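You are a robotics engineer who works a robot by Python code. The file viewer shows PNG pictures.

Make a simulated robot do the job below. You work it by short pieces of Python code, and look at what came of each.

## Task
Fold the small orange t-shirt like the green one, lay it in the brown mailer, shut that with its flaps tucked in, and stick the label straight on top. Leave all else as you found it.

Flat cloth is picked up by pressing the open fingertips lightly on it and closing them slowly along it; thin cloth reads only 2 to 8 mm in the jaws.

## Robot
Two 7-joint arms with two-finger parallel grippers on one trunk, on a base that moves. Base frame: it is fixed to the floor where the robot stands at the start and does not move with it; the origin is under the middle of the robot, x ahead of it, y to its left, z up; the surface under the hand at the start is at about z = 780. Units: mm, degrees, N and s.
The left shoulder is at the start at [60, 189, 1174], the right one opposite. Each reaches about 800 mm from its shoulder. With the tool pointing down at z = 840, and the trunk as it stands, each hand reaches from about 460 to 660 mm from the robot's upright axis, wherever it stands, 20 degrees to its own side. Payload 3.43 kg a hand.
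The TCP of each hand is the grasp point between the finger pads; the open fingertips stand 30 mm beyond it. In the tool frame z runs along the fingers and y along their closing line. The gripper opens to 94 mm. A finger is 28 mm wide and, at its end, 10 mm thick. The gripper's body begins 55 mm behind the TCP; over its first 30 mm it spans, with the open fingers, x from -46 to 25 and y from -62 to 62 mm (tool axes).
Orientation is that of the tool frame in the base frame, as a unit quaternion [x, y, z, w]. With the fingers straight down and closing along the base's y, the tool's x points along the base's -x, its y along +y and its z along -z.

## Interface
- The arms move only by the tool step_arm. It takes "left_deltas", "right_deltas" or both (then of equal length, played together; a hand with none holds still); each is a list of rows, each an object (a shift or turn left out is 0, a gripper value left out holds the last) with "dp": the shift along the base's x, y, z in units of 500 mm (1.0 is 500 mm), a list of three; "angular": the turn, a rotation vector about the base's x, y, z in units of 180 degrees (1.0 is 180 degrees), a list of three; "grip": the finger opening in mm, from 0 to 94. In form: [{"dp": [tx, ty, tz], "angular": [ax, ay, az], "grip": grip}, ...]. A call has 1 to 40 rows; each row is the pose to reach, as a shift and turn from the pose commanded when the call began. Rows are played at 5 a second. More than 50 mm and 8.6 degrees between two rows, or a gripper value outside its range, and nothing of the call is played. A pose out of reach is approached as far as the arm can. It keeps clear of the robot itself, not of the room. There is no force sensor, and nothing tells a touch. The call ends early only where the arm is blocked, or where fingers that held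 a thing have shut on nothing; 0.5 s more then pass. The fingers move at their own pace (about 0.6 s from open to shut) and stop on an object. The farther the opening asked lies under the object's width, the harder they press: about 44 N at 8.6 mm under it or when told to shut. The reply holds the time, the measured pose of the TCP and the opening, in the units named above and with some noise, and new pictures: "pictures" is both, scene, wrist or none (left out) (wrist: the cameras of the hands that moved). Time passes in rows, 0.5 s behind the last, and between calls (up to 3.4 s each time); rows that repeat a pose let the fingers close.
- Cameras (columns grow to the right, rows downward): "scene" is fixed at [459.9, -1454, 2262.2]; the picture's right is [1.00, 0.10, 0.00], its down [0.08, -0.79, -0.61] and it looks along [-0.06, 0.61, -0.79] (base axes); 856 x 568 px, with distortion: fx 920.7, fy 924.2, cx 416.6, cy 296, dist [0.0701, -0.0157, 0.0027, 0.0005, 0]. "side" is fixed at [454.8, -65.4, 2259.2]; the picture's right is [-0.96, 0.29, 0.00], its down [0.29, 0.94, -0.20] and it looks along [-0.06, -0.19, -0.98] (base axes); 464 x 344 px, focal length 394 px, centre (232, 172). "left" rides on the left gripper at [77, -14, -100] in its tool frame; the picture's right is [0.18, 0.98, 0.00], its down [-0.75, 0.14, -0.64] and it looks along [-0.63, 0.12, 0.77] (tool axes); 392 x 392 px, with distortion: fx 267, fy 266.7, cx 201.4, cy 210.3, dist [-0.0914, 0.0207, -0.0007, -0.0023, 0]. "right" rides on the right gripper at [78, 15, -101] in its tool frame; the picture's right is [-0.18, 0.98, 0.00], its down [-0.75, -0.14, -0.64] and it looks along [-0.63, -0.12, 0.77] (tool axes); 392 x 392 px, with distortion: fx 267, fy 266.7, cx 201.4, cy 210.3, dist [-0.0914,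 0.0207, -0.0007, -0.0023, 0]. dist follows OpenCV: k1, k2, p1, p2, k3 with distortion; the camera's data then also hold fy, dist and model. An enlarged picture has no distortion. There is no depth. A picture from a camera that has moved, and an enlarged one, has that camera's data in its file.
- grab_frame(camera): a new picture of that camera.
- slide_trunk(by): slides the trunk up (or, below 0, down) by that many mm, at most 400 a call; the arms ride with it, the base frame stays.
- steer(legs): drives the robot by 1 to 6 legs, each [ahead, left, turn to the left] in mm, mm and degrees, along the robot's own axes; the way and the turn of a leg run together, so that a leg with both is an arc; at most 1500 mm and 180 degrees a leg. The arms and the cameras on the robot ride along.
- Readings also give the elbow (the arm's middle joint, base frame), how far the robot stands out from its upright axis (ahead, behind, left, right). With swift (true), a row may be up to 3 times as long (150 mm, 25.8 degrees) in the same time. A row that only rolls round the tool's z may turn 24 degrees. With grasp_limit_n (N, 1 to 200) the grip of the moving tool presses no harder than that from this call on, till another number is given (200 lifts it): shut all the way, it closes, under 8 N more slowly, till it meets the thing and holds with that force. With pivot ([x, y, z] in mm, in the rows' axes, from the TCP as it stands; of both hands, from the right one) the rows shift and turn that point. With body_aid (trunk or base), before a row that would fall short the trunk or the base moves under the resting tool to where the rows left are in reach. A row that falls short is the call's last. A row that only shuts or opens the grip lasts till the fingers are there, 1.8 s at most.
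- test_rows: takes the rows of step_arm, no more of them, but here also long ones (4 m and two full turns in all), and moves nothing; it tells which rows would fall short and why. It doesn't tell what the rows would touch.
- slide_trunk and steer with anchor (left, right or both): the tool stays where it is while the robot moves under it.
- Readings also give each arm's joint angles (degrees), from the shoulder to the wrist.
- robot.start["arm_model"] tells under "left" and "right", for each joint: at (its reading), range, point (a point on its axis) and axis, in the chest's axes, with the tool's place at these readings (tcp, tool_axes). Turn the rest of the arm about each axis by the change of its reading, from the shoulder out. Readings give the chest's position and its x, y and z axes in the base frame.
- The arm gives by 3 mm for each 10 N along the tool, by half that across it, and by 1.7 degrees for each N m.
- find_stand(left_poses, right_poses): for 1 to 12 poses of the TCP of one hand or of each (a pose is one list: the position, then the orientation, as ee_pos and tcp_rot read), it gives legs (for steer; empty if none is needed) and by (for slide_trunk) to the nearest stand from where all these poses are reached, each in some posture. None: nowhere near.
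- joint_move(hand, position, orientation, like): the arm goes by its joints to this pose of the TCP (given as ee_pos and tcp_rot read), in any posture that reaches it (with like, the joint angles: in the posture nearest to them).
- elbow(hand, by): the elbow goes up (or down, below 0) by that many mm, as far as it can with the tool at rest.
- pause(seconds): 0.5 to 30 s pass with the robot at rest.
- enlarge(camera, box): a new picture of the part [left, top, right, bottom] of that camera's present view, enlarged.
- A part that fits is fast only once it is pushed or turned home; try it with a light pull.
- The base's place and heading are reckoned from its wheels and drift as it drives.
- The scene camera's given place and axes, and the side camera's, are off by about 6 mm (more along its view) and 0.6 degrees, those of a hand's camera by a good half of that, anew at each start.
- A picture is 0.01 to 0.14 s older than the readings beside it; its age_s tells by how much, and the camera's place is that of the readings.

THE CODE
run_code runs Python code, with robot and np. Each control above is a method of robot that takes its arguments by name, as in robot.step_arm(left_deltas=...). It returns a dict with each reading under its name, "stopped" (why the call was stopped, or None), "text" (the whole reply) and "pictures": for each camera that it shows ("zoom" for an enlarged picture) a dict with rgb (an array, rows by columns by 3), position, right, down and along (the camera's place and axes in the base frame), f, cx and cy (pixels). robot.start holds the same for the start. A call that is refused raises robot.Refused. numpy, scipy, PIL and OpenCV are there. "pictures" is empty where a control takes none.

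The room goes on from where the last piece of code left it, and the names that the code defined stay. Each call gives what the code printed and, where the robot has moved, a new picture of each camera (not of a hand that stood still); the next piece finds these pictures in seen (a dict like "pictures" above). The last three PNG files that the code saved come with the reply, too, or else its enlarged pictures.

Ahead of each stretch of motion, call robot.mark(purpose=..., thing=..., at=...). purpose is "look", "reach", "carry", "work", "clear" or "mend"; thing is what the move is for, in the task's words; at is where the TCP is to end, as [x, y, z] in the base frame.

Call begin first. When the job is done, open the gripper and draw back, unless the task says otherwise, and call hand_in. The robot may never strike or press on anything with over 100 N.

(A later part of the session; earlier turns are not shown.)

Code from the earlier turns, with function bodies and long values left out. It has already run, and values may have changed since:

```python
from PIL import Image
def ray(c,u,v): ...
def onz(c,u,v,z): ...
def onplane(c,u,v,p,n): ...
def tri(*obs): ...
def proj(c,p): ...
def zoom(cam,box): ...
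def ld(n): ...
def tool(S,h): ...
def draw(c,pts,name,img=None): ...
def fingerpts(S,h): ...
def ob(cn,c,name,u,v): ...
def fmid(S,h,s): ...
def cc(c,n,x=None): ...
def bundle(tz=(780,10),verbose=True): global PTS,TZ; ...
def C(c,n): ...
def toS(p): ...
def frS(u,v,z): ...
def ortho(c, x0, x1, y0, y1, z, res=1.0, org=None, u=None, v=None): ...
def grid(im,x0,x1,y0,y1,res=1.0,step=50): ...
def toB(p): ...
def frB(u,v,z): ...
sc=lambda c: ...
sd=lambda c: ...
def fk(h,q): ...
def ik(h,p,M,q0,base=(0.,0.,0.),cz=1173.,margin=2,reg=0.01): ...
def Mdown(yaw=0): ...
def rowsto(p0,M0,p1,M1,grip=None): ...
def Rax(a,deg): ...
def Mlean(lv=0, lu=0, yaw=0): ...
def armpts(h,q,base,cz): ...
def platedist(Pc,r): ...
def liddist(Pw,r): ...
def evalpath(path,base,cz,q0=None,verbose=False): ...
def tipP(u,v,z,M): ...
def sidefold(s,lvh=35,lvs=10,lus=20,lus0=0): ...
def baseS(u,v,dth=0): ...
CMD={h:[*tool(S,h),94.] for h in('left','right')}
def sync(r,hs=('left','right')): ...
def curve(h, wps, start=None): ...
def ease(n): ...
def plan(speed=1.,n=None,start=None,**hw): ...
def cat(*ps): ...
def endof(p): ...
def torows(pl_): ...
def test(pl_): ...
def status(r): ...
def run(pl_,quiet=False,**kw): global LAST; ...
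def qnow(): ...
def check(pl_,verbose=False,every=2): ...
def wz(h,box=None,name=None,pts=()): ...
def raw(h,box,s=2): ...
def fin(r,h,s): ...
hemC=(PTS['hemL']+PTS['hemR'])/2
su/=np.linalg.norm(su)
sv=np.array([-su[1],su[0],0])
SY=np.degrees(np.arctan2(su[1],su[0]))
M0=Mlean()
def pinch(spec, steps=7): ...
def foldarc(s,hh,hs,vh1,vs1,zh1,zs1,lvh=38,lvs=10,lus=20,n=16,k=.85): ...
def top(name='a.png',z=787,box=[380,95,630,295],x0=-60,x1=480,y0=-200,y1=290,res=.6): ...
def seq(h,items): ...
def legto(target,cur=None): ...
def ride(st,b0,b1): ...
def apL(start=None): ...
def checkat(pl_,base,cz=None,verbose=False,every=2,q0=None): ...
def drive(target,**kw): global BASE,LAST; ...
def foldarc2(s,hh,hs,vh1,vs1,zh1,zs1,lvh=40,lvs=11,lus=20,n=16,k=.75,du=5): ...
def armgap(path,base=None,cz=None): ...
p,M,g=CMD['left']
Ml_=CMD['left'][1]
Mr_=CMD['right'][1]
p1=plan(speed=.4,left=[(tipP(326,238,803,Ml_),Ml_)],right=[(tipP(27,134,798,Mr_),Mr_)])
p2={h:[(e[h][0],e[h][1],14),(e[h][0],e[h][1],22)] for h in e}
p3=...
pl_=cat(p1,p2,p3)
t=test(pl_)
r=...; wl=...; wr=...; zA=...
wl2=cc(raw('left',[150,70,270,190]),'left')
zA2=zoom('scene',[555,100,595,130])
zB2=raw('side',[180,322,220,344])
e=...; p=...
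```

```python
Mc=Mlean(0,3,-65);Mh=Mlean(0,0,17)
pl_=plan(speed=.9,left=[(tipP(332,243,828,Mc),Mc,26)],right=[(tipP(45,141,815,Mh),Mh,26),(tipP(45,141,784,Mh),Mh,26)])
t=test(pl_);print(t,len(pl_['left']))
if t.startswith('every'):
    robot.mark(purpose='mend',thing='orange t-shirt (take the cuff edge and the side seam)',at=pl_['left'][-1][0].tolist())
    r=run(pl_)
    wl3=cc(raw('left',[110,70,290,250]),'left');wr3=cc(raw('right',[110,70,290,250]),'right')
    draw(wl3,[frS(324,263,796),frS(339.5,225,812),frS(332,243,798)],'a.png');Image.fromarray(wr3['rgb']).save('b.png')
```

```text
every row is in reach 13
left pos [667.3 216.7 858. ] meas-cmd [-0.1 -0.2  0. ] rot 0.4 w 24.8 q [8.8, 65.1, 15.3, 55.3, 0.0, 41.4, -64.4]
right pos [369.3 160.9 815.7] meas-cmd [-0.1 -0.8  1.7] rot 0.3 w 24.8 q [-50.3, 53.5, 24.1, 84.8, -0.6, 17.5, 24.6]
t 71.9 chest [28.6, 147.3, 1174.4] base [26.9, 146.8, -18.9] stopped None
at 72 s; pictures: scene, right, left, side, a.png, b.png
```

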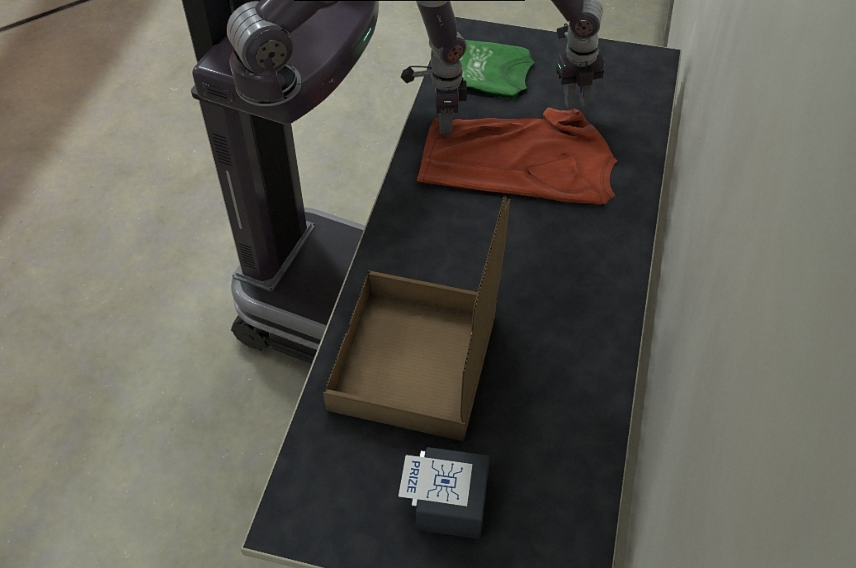

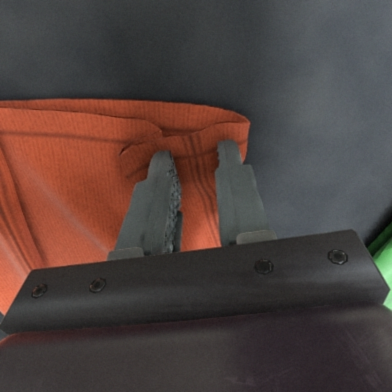

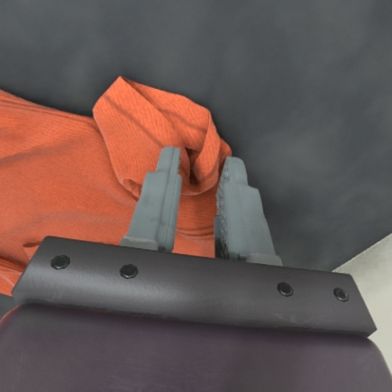

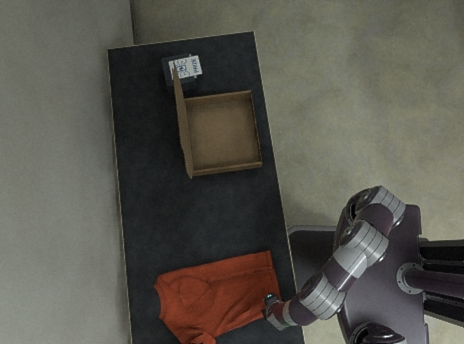

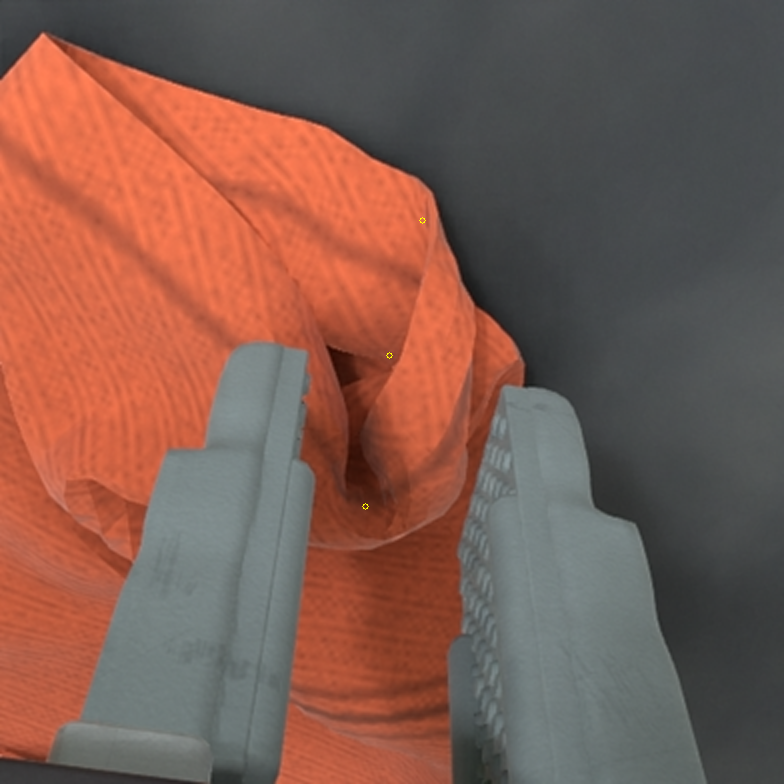

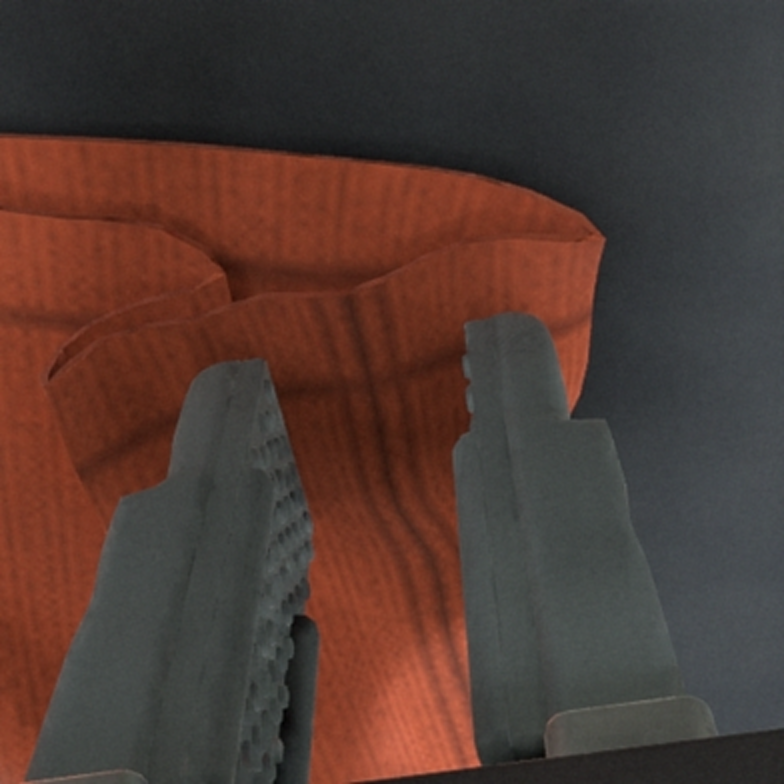

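```python
for k,(a_,b_) in {'zfold':((428,550),(521,365)),'zfold2':((449,513),(482,308)),'walltop':((322,438),(365,425)),'tip':((563,400),(430,190)),'hole':((350,380),(328,346))}.items():
    p,e=tri((wl2,*a_),(wl3,*b_));print(k,toS(p),e)
```

```text
zfold [350.4 253.6 798.1] [0.0, 0.0]
zfold2 [343.1 255.7 794.6] [2.5, 2.5]
walltop [333.9 233.8 805.2] [0.4, 0.4]
tip [324.8 265.6 792.2] [1.5, 1.5]
hole [326.7 236.8 796.2] [3.0, 3.0]
at 72 s; pictures: none, as the robot has not moved
```

```python
p1=plan(n=4,left=[(tipP(333,237,797.5,Mc),Mc,26)])
pL=p1['left'][-1][0];pR,MR,_=CMD['right']
pl_={'left':p1['left']+[(pL,Mc,g) for g in(18,10,0,0)],'right':[(pR,MR,g) for g in(22,18,14,10,5,0,0,0)]}
r=run(pl_)
Image.fromarray(np.hstack([raw('left',[110,70,290,250])['rgb'],raw('right',[110,70,290,250])['rgb']])).save('a.png')
```

```text
left pos [667.4 210.6 827.6] meas-cmd [-0.  -0.2  0.1] rot 0.1 w 2.0 q [8.2, 70.0, 15.0, 52.1, -0.1, 39.8, -63.7]
right pos [369.2 161.  814.7] meas-cmd [-0.2 -0.7  0.7] rot 0.4 w 2.0 q [-50.3, 53.8, 24.1, 84.6, -0.5, 17.7, 24.5]
t 79.4 chest [28.7, 147.0, 1174.3] base [26.9, 146.8, -18.9] stopped None
at 79 s; pictures: scene, right, left, side, a.png
```

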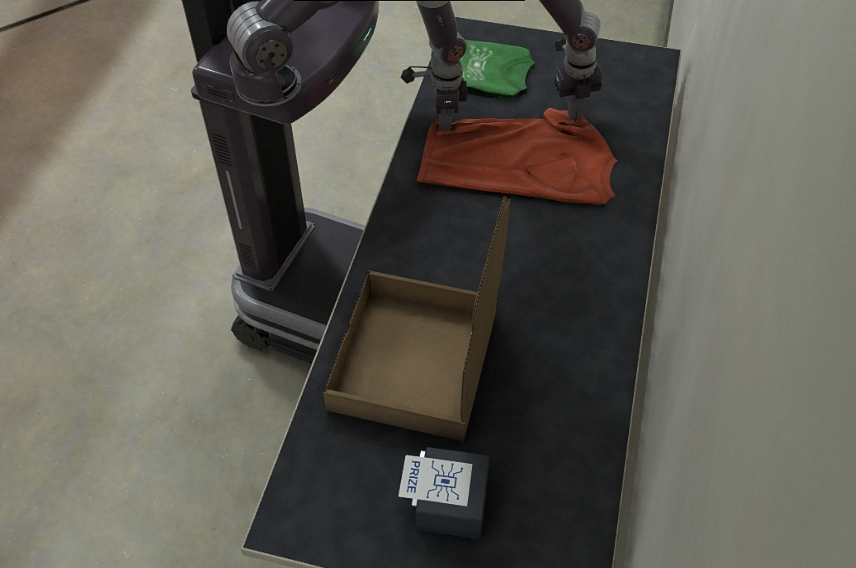

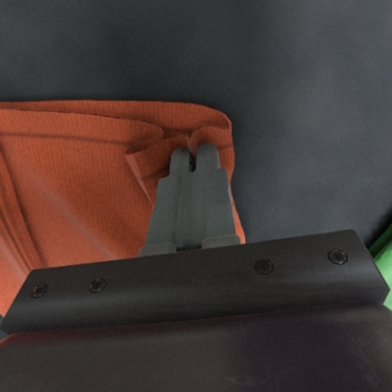

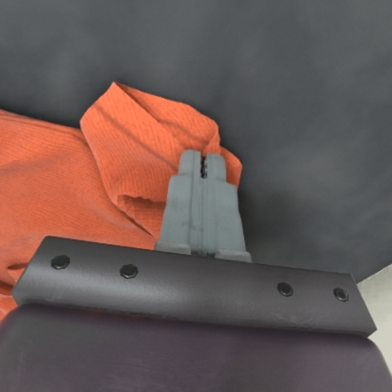

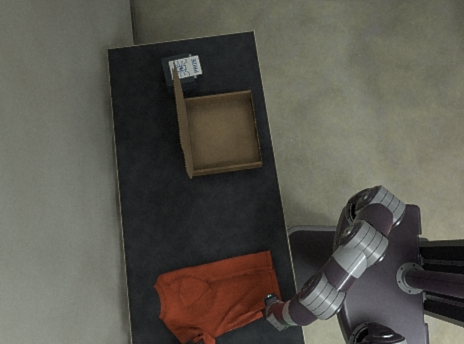

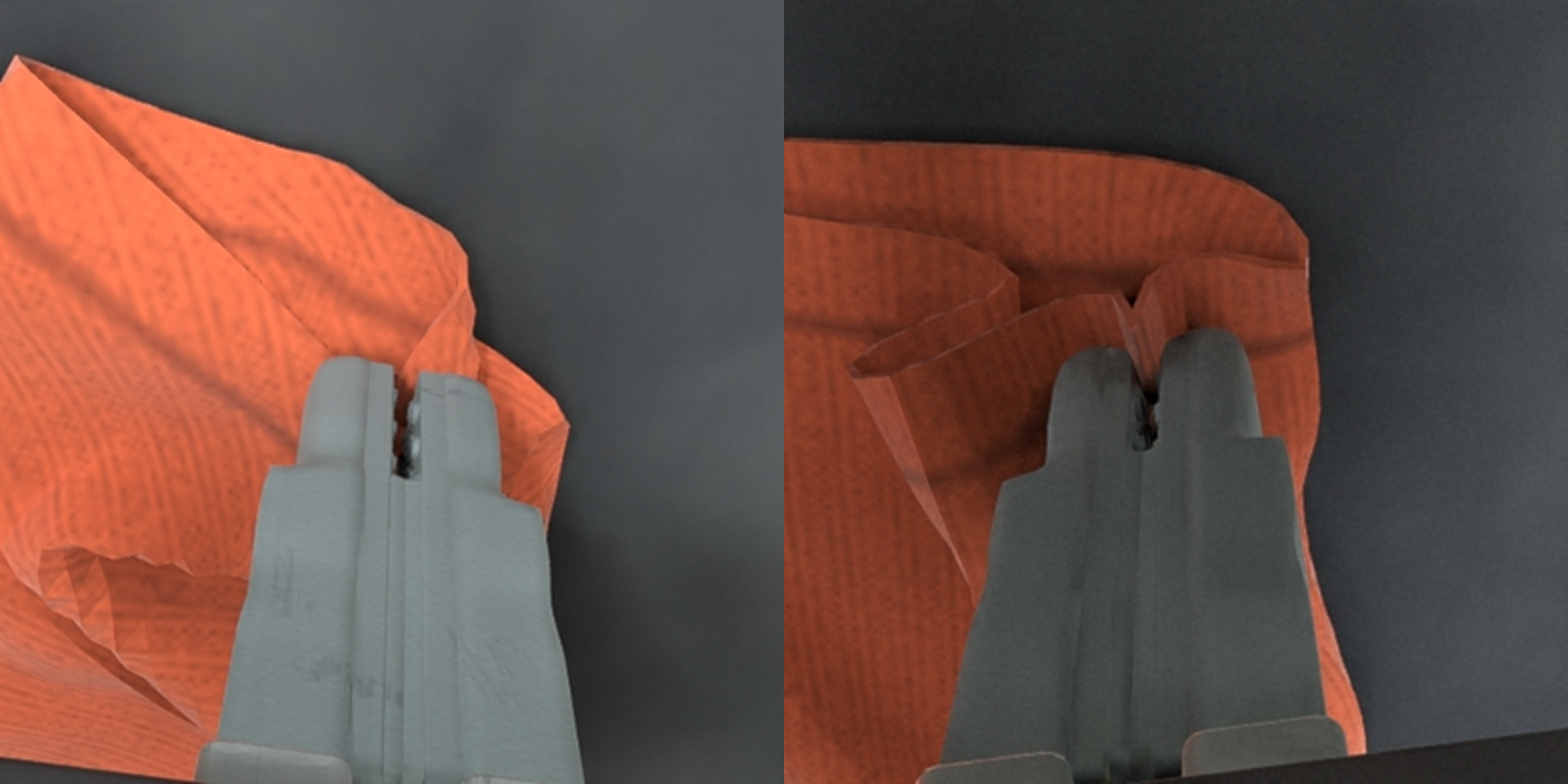

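```python
F1=(hemC.copy(),su.copy(),sv.copy(),SY)
def setframe(o,ang):
    global hemC,su,sv,SY,M0
    hemC=np.array(o,float);SY=ang;su=np.array([np.cos(np.radians(ang)),np.sin(np.radians(ang)),0]);sv=np.array([-su[1],su[0],0]);M0=Mlean()
setframe(frS(17,35,784),SY+4.8)
print(toS(CMD['left'][0]),toS(CMD['right'][0]))
Mc2=Mlean(3,3,-60);Mh2=Mlean(3,0,2)
pl_=plan(speed=.35,left=[(tipP(333,190,832,Mc),Mc),(tipP(334,215,842,Mc2),Mc2),(tipP(334,236,832,Mc2),Mc2)],right=[(tipP(33,112,808,Mh),Mh),(tipP(27,135,816,Mh2),Mh2),(tipP(23,149,810,Mh2),Mh2)])
t=test(pl_);print(t,len(pl_['left']))
if t.startswith('every'):
    robot.mark(purpose='mend',thing='orange t-shirt (draw the left sleeve and side straight)',at=pl_['left'][-1][0].tolist())
    r=run(pl_)
    top(z=785,y0=-140,y1=350,box=[380,75,630,275])
    Image.fromarray(zoom('scene',[400,75,630,225])['rgb']).save('b.png')
```

```text
[330.2 175.  827.5] [ 36.8 103.3 814. ]
every row is in reach 10
left pos [674.1 272.3 862.2] meas-cmd [-0.3 -0.8  0.3] rot 0.4 w 2.0 q [16.0, 64.3, 15.6, 55.7, 4.3, 41.6, -65.0]
right pos [358.7 209.2 840.1] meas-cmd [-0.5 -0.7  0.1] rot 0.2 w 2.0 q [-57.6, 53.2, 21.1, 81.7, -5.1, 26.1, 45.8]
t 81.9 chest [28.9, 147.8, 1174.5] base [26.9, 146.7, -18.9] stopped None
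at 82 s; pictures: scene, right, left, side, a.png, b.png
```

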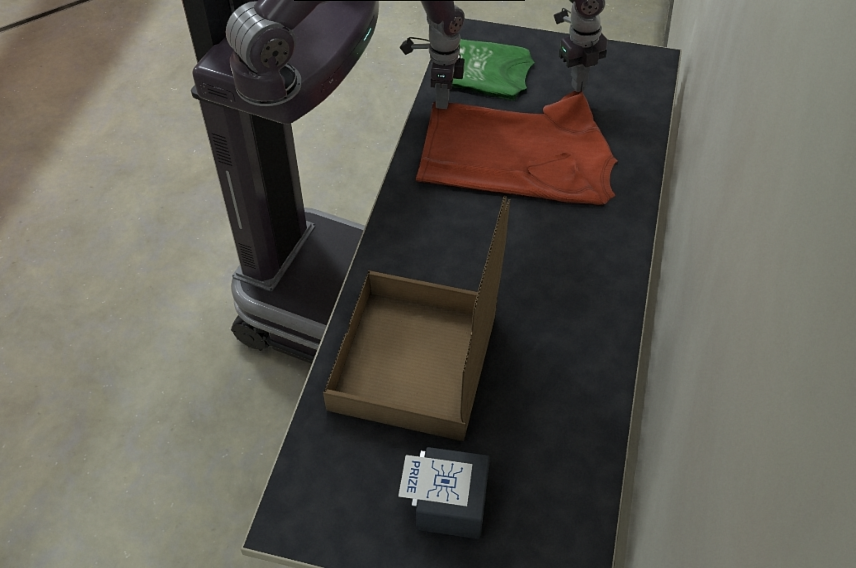

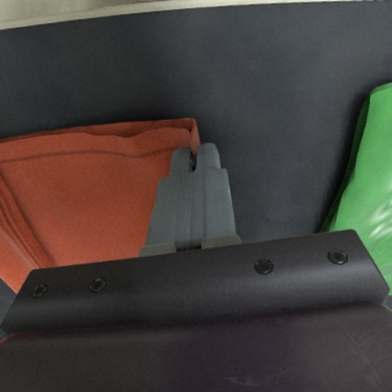

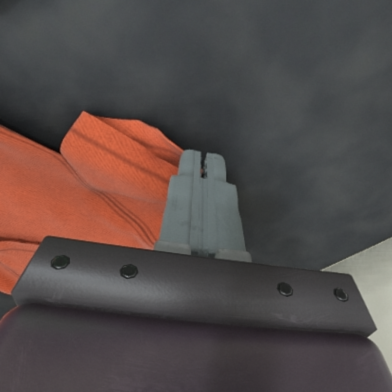

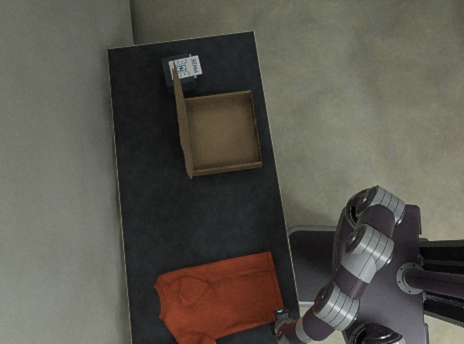

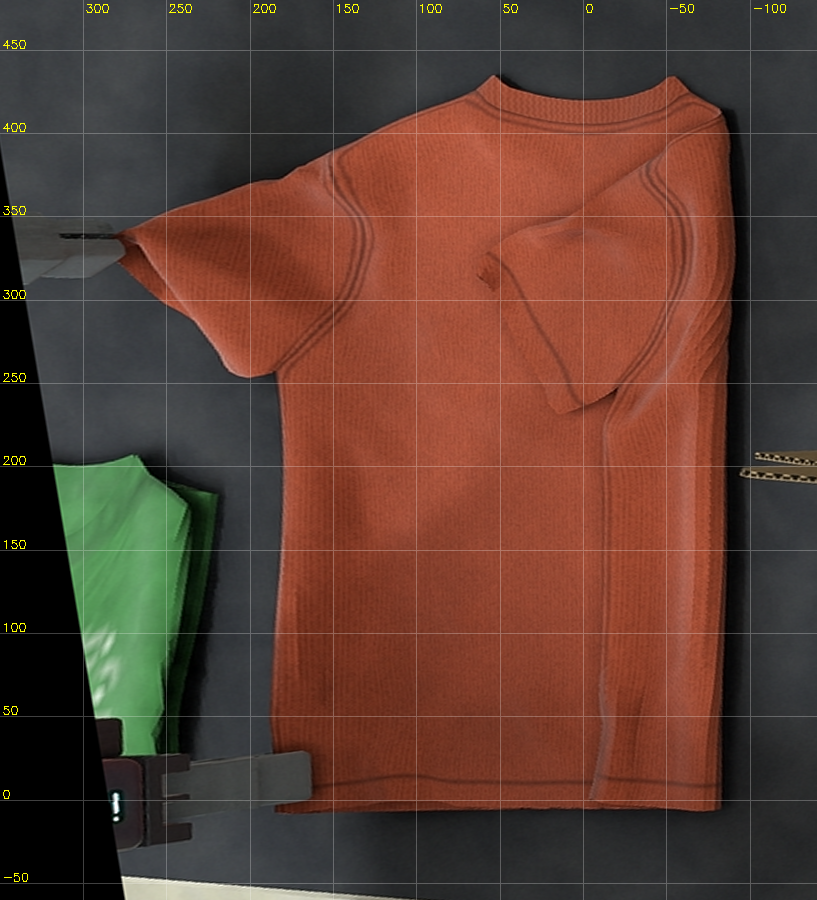

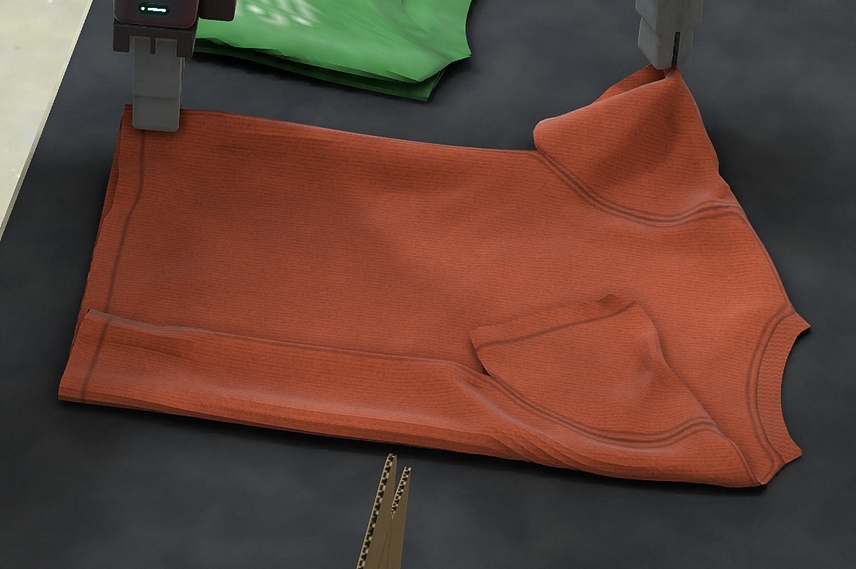

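```python
def arc3(h,v1,z1,u1,Mf,n=18,k=.8,vflat=None):
    p,M,g=CMD[h];t0=toS(p+30*M[:,2]);c=(vflat+v1)/2;rr=(vflat-v1)/2
    th0=np.arccos(np.clip((t0[1]-c)/rr,-1,1));z0=785+k*rr*np.sin(th0)+(z1-785)*th0/np.pi;out=[]
    for t in ease(n):
        th=th0+(np.pi-th0)*t;Mi=Mf(t)
        out.append((tipP(t0[0]+(u1-t0[0])*t,c+rr*np.cos(th),785+k*rr*np.sin(th)+(z1-785)*th/np.pi+(t0[2]-z0)*(1-t),Mi),Mi,0))
    return out
fa={'left':arc3('left',-38,806,334,lambda t:Mlean(3-15*t,3+14*min(1,1.2*t),-60),vflat=246),
    'right':arc3('right',46,796,23,lambda t:Mlean(3-41*t,0,2),vflat=156)}
print([toS(a[0]+30*a[1][:,2]).round().tolist() for a in fa['left']]);print([toS(a[0]+30*a[1][:,2]).round().tolist() for a in fa['right']])
print(check(fa));t=test(fa);print(t)
if t.startswith('every'):
    robot.mark(purpose='work',thing='orange t-shirt (fold left side in)',at=fa['left'][-1][0].tolist())
    r=run(fa)
    top(z=785,y0=-200,y1=290,box=[380,85,630,275])
    zB=raw('side',[145,235,295,335]);Image.fromarray(grid(ortho(sd(zB),-60,480,-200,290,790,.6),-60,480,-200,290,.6)).save('b.png')
    Image.fromarray(np.hstack([raw('left',[40,0,340,300])['rgb'],raw('right',[80,40,300,260])['rgb']])).save('c.png')
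```

```text
[[334.0, 234.0, 835.0], [334.0, 229.0, 845.0], [334.0, 217.0, 861.0], [334.0, 199.0, 877.0], [334.0, 178.0, 891.0], [334.0, 155.0, 901.0], [334.0, 129.0, 908.0], [334.0, 103.0, 911.0], [334.0, 77.0, 910.0], [334.0, 52.0, 905.0], [334.0, 29.0, 897.0], [334.0, 8.0, 885.0], [334.0, -9.0, 871.0], [334.0, -23.0, 854.0], [334.0, -33.0, 835.0], [334.0, -37.0, 819.0], [334.0, -38.0, 809.0], [334.0, -38.0, 806.0]]
[[23.0, 148.0, 811.0], [23.0, 146.0, 815.0], [23.0, 140.0, 820.0], [23.0, 133.0, 826.0], [23.0, 125.0, 830.0], [23.0, 116.0, 833.0], [23.0, 106.0, 835.0], [23.0, 97.0, 836.0], [23.0, 87.0, 835.0], [23.0, 78.0, 833.0], [23.0, 70.0, 829.0], [23.0, 62.0, 825.0], [23.0, 56.0, 820.0], [23.0, 51.0, 813.0], [23.0, 48.0, 807.0], [23.0, 46.0, 801.0], [23.0, 46.0, 797.0], [23.0, 46.0, 796.0]]
{'e': 0, 'plate': 42, 'arms': 16, 'lid': 245}
every row is in reach
left pos [645.9  -7.7 834. ] meas-cmd [ 0.1 -0.6 -0.1] rot 0.3 w 2.0 q [-19.9, 85.5, 4.4, 34.5, -25.0, 50.3, -12.3]
right pos [349.7  86.1 819.5] meas-cmd [-0.2 -1.1 -0.1] rot 0.1 w 2.0 q [-20.9, 28.3, 77.5, 60.6, 79.2, 38.5, -69.9]
t 86.7 chest [28.3, 145.7, 1173.0] base [26.9, 146.8, -18.9] stopped None
at 87 s; pictures: scene, right, left, side, a.png, b.png, c.png
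```

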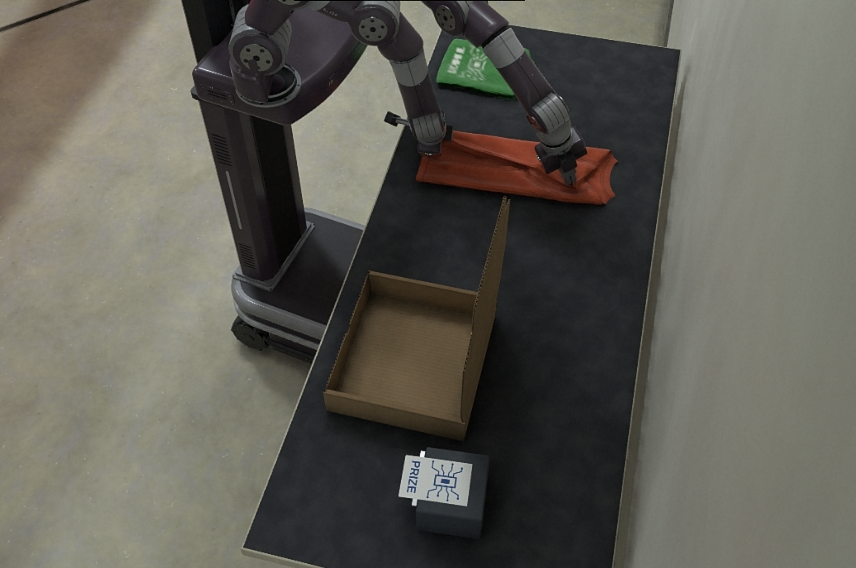

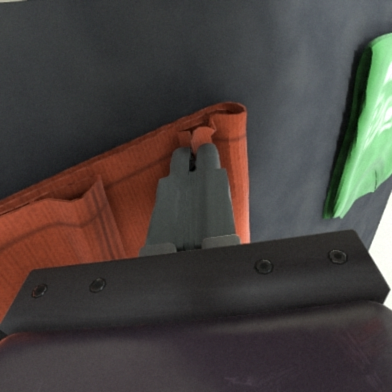

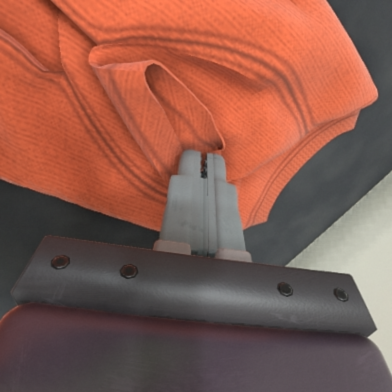

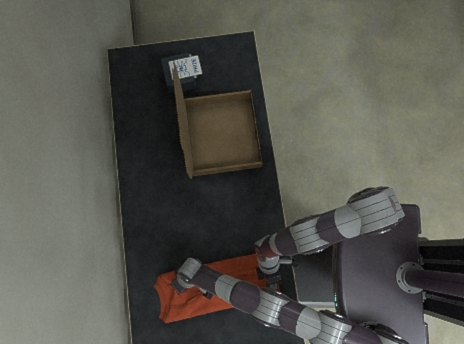

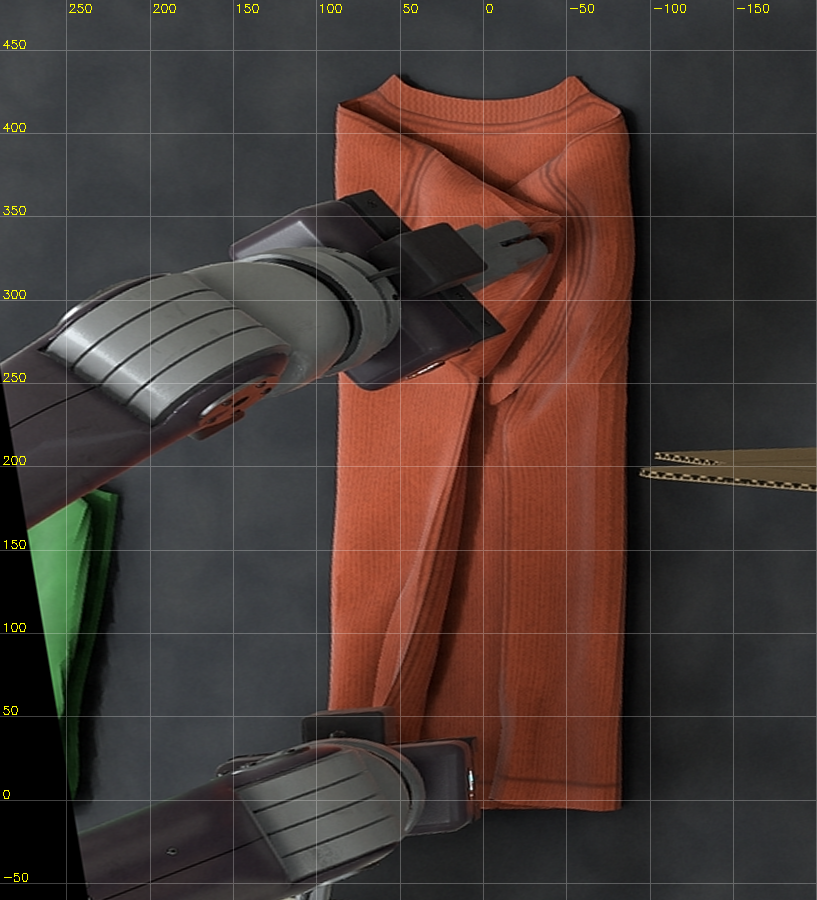

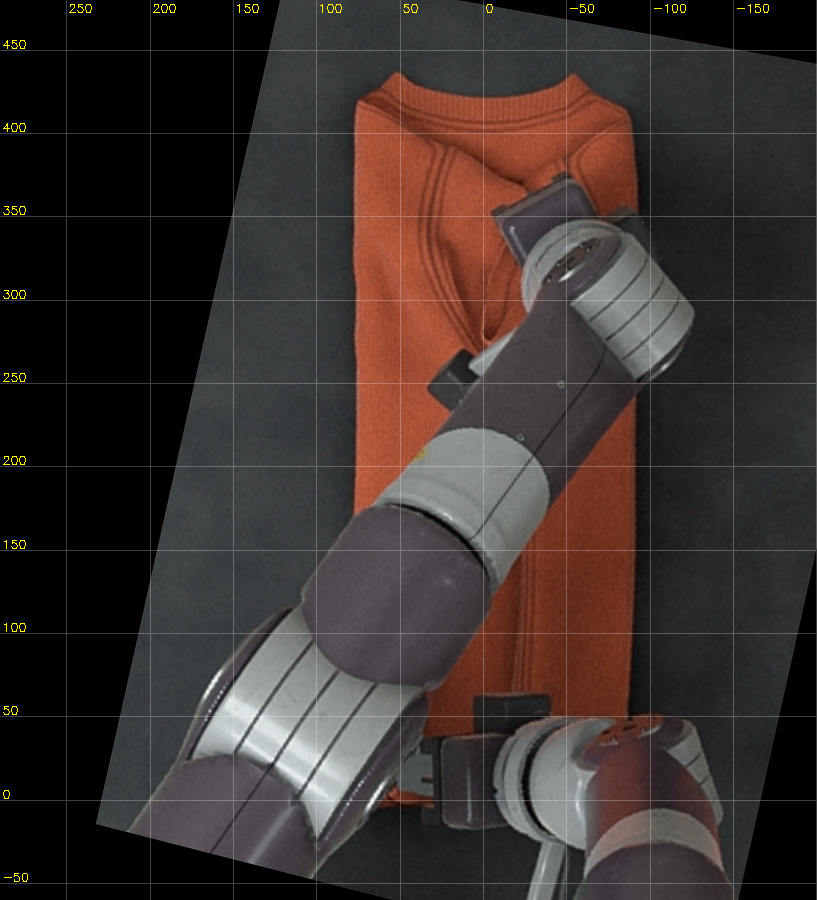

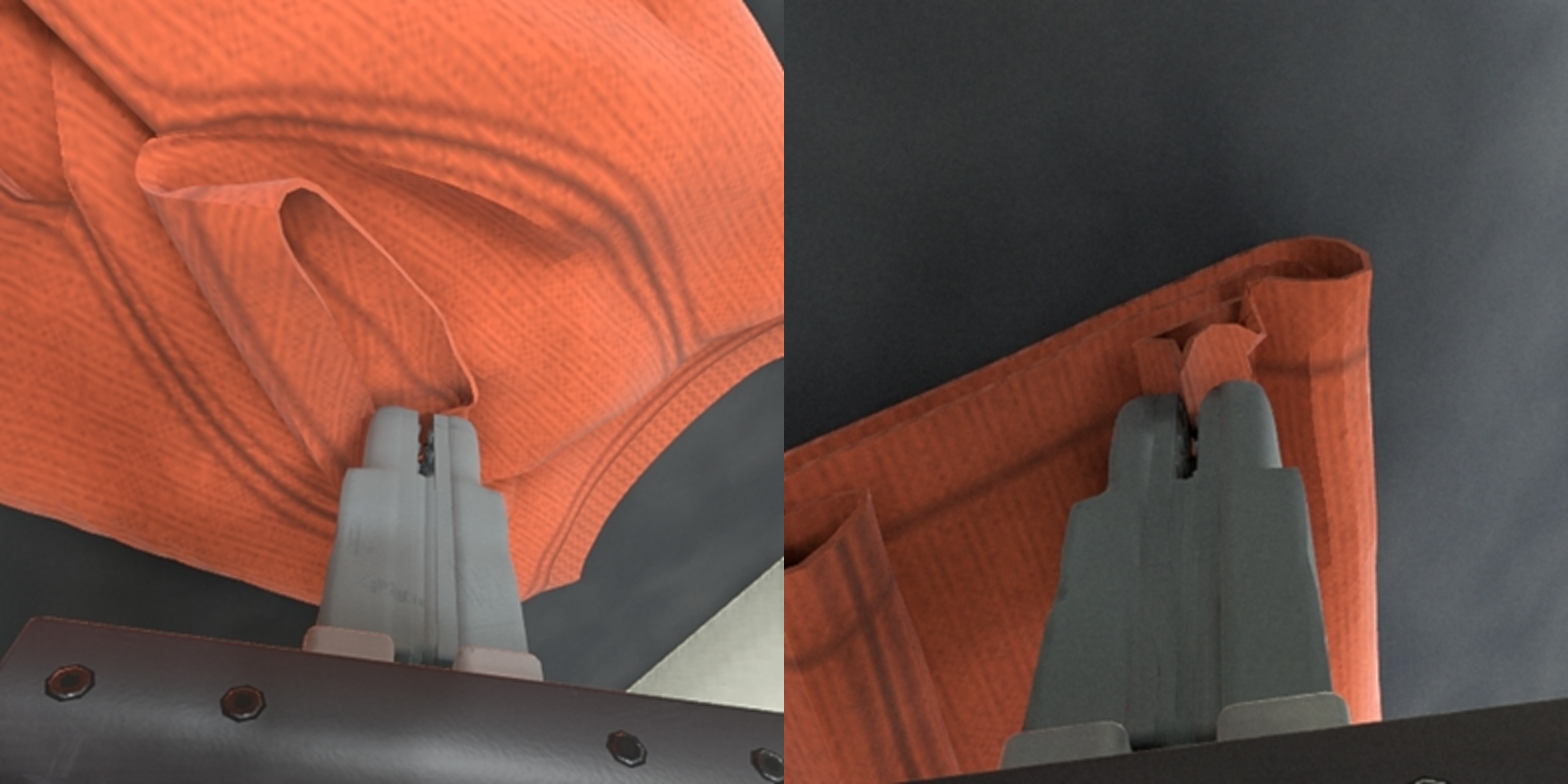

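```python
LM=[Mlean(-8,14,-45),Mlean(-2,8,-20),Mlean(0,5,0),Mlean(0,4,5)]
RM=[Mlean(-28,0,2),Mlean(-15,0,2),Mlean(-10,0,2)]
p1=plan(speed=.55,left=[(tipP(u,v,z,M),M) for (u,v,z),M in zip([(334,-12,862),(334,50,912),(334,120,915),(334,178,890)],LM)],
   right=[(tipP(u,v,z,M),M) for (u,v,z),M in zip([(23,62,820),(23,95,835),(23,122,828)],RM)])
print(check(p1));t=test(p1);print(t)
if t.startswith('every'):
    robot.mark(purpose='mend',thing='orange t-shirt (roll the left fold back out)',at=p1['left'][-1][0].tolist())
    r=run(p1)
    zB=raw('side',[145,235,295,344]);Image.fromarray(grid(ortho(sd(zB),-60,480,-200,290,790,.6),-60,480,-200,290,.6)).save('b.png')
    Image.fromarray(zoom('scene',[400,65,630,215])['rgb']).save('a.png')
```

```text
{'e': 0, 'plate': 43, 'arms': 49, 'lid': 247}
every row is in reach
left pos [669.7 214.3 919.3] meas-cmd [ 0.4  0.6 -0.6] rot 0.2 w 2.0 q [8.5, 55.8, 16.1, 59.8, -0.6, 44.4, 11.1]
right pos [356.3 176.  858.2] meas-cmd [-0.4 -0.2  0.7] rot 0.4 w 2.0 q [-48.8, 41.3, 30.5, 91.0, 37.7, 13.7, -3.8]
t 91.8 chest [28.7, 147.1, 1173.2] base [26.9, 146.8, -18.9] stopped None
at 92 s; pictures: scene, right, left, side, b.png, a.png
```

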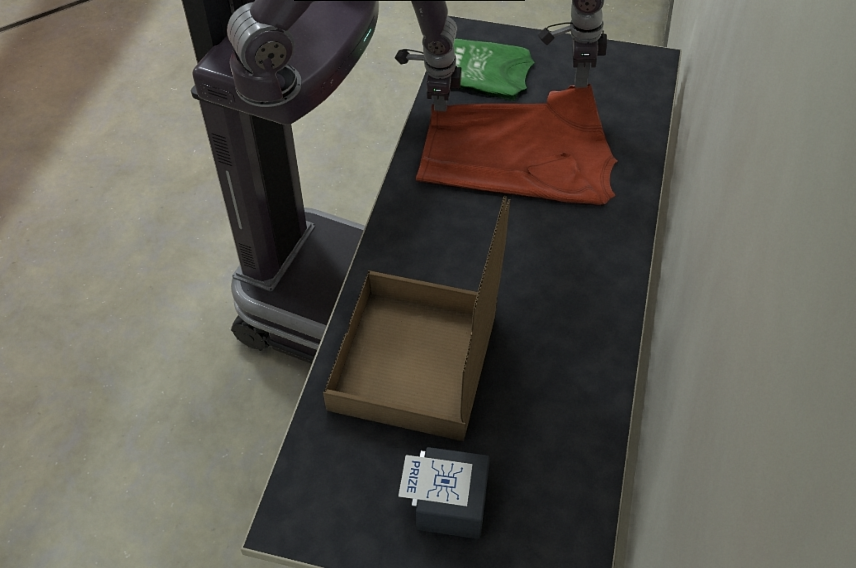

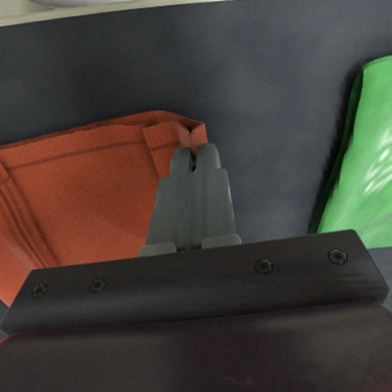

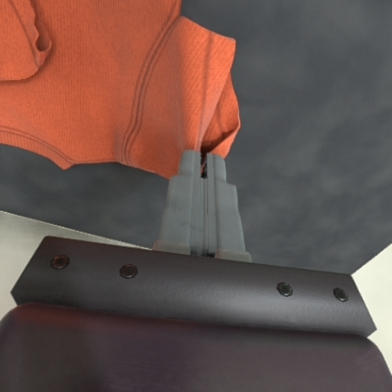

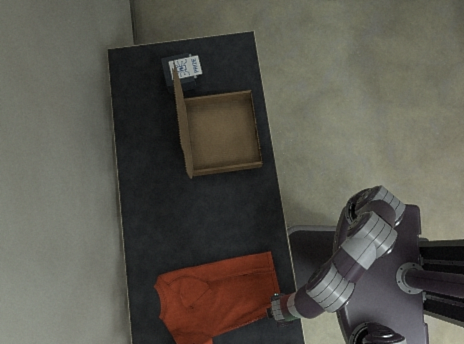

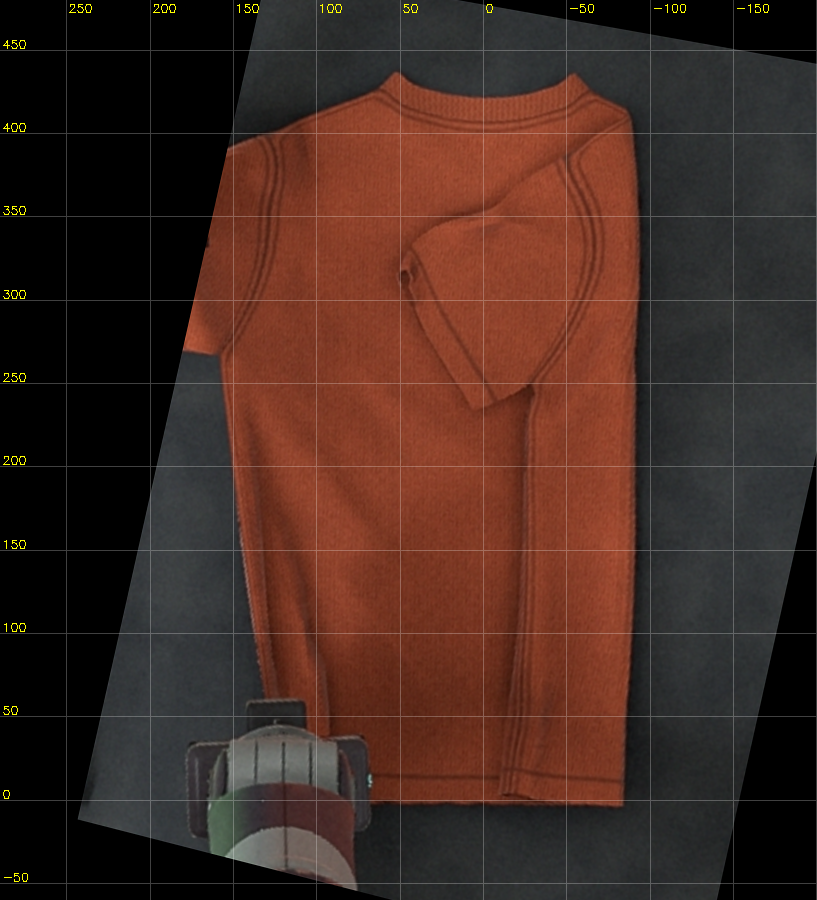

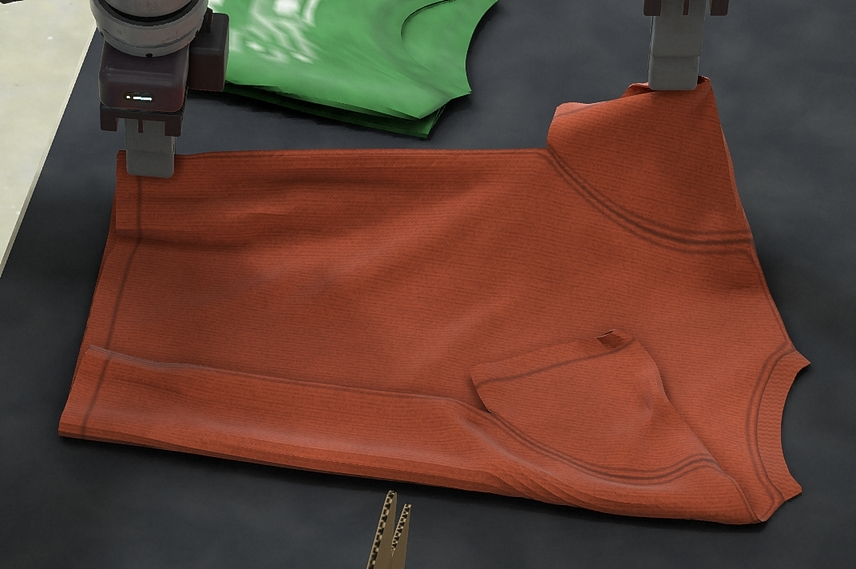

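```python
LM=[Mlean(-6,6,0),Mlean(-10,12,-8),Mlean(-12,17,-15),Mlean(-12,20,-20)]
RM=[Mlean(-22,0,2),Mlean(-32,0,2),Mlean(-38,0,2)]
p1=plan(speed=.4,left=[(tipP(u,v,z,M),M) for (u,v,z),M in zip([(334,128,888),(335,72,874),(336,18,847),(336,-30,809)],LM)],
   right=[(tipP(u,v,z,M),M) for (u,v,z),M in zip([(23,98,819),(23,72,809),(23,50,797)],RM)])
print(check(p1));t=test(p1);print(t)
def tops(x0=-60,x1=480):
    zB=raw('side',[145,235,295,344]);A=grid(ortho(sd(zB),x0,x1,-150,150,790,.6),x0,x1,-150,150,.6)
    zz=zoom('scene',[380,85,630,275]);B=grid(ortho(sc(zz),x0,x1,-150,150,785,.6),x0,x1,-150,150,.6)
    Image.fromarray(np.hstack([A,B])).save('a.png')
if t.startswith('every'):
    robot.mark(purpose='work',thing='orange t-shirt (fold left side in)',at=p1['left'][-1][0].tolist())
    r=run(p1);tops()
    Image.fromarray(np.hstack([raw('left',[40,0,340,300])['rgb'],raw('right',[80,40,300,260])['rgb']])).save('c.png')
```

```text
{'e': 0, 'plate': 43, 'arms': 49, 'lid': 252}
every row is in reach
left pos [646.6   0.1 835.9] meas-cmd [-0.3 -0.8 -0.7] rot 0.2 w 2.0 q [-19.9, 79.3, 10.7, 38.7, -30.4, 44.8, 32.5]
right pos [349.5  90.8 820.7] meas-cmd [-0.7 -0.4  0.1] rot 0.3 w 2.0 q [-21.7, 27.4, 78.9, 59.3, 78.9, 38.5, -68.6]
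t 96.5 chest [28.4, 145.6, 1172.9] base [26.9, 146.8, -18.9] stopped None
at 97 s; pictures: scene, right, left, side, a.png, c.png
```

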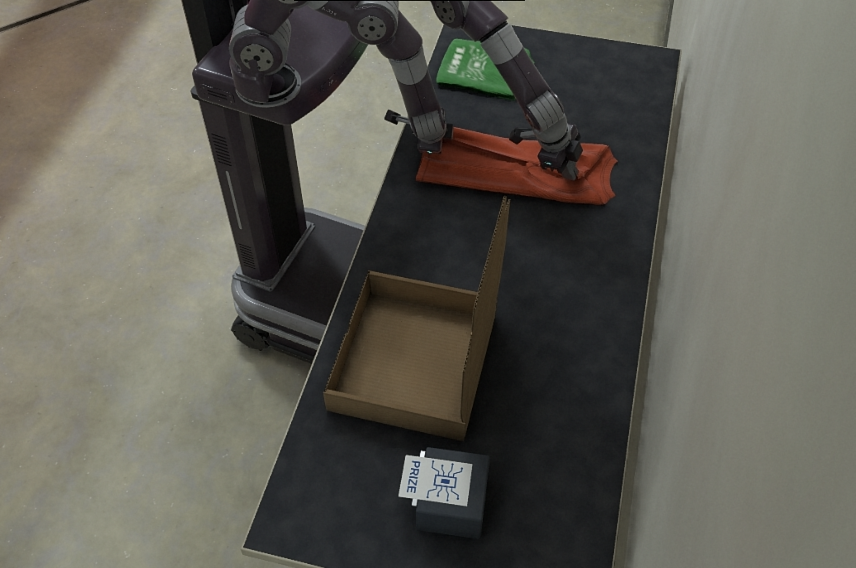

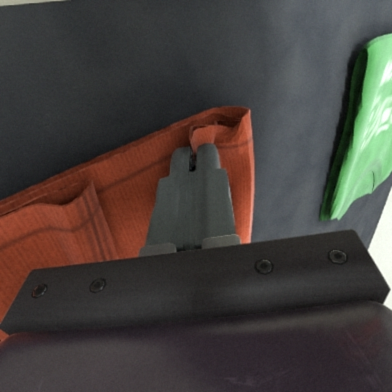

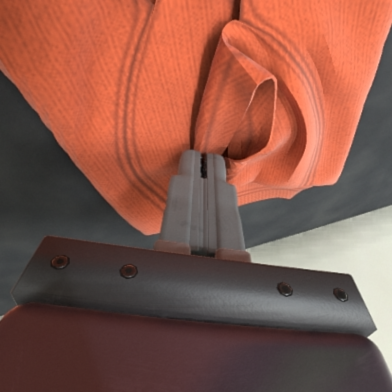

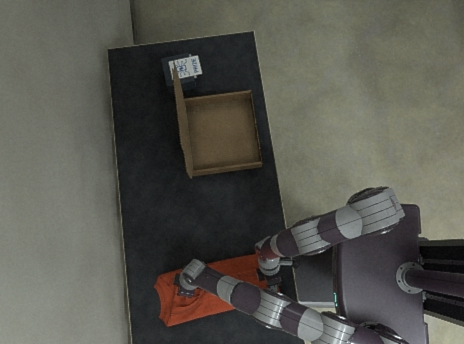

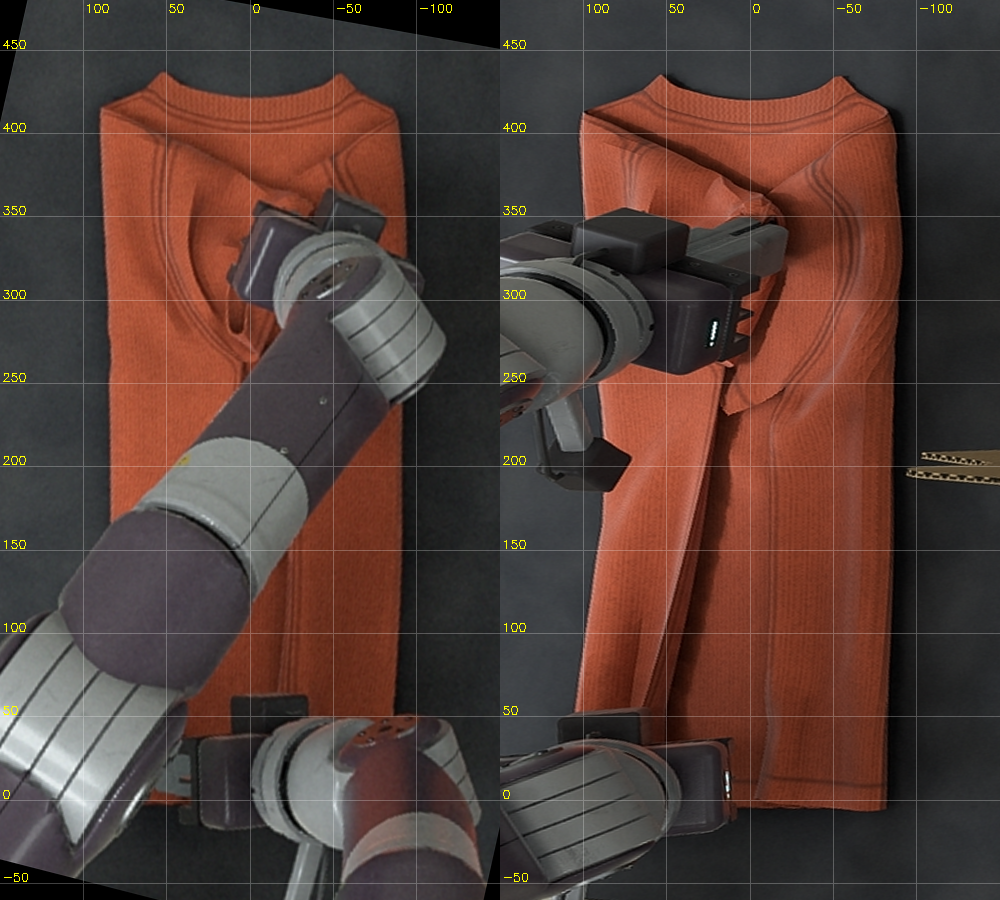

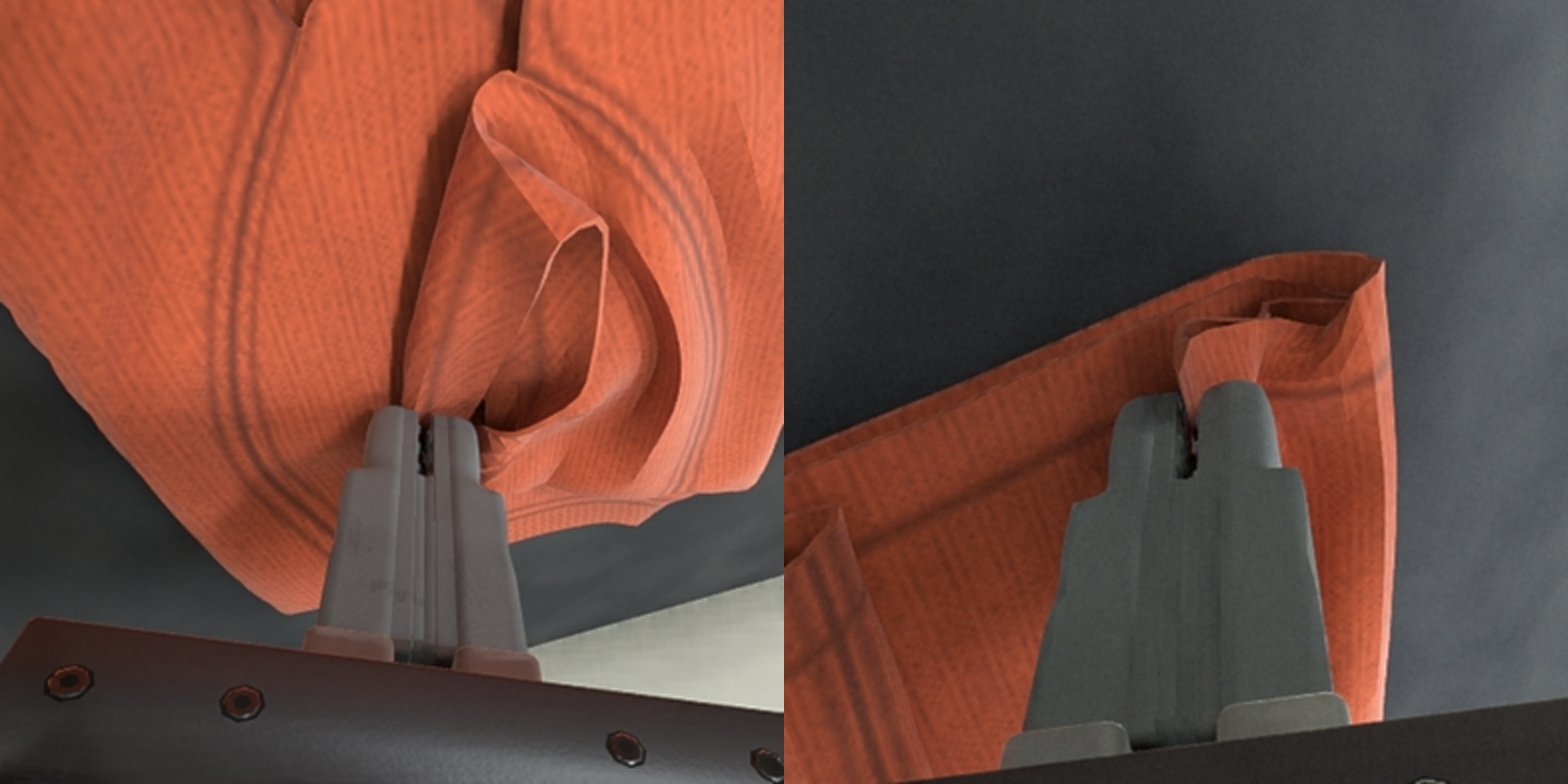

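```python
Ll=[(335,-37,807,Mlean(-12,21,-20),0),(333,-46,805,Mlean(-12,22,-22),0),(332,-53,804,Mlean(-12,23,-24),0),(332,-54,804,Mlean(-12,23,-24),9),(330,-59,805,Mlean(-11,23,-24),14),(328,-66,808,Mlean(-10,23,-24),14),(325,-73,815,Mlean(-9,23,-24),14),(321,-78,832,Mlean(-7,22,-22),14),(312,-72,858,Mlean(-4,20,-18),14),(298,-55,880,Mlean(-1,17,-14),14),(285,-35,890,Mlean(2,14,-10),14)]
Rr=[(23,45,796,Mlean(-38,0,2),0),(23,39,796,Mlean(-38,0,2),0),(23,35,796,Mlean(-38,0,2),0),(23,34,796,Mlean(-38,0,2),9),(23,29,797,Mlean(-37,0,2),12),(23,21,798,Mlean(-36,0,2),12),(23,12,801,Mlean(-34,0,2),12),(24,2,812,Mlean(-31,0,2),12),(28,-10,830,Mlean(-26,0,1),12),(34,-25,848,Mlean(-20),12),(40,-38,858,Mlean(-14),12)]
pl_={'right':seq('right',Rr),'left':seq('left',Ll)}
print(check(pl_));t=test(pl_);print(t)
if t.startswith('every'):
    robot.mark(purpose='clear',thing='orange t-shirt (let go of the left side)',at=pl_['left'][-1][0].tolist())
    r=run(pl_);tops()
    Image.fromarray(zoom('scene',[405,110,630,230])['rgb']).save('b.png')
    Image.fromarray(np.hstack([raw('left',[40,0,340,300])['rgb'],raw('right',[80,0,380,300])['rgb']])).save('c.png')
```

```text
{'e': 0, 'plate': 87, 'arms': 56, 'lid': 219}
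every row is in reach
left pos [598.6   5.3 919. ] meas-cmd [-0.6 -1.2 -0.1] rot 0.4 w 13.9 q [-17.0, 50.1, 22.3, 63.9, -11.0, 30.6, 30.2]
right pos [360.9  12.8 886.7] meas-cmd [-0.4 -0.6 -0.4] rot 0.2 w 12.2 q [-21.3, 19.4, 55.0, 87.3, 41.3, 21.5, -31.9]
t 99.3 chest [28.4, 145.4, 1172.9] base [26.9, 146.8, -18.9] stopped None
at 99 s; pictures: scene, right, left, side, a.png, b.png, c.png
```

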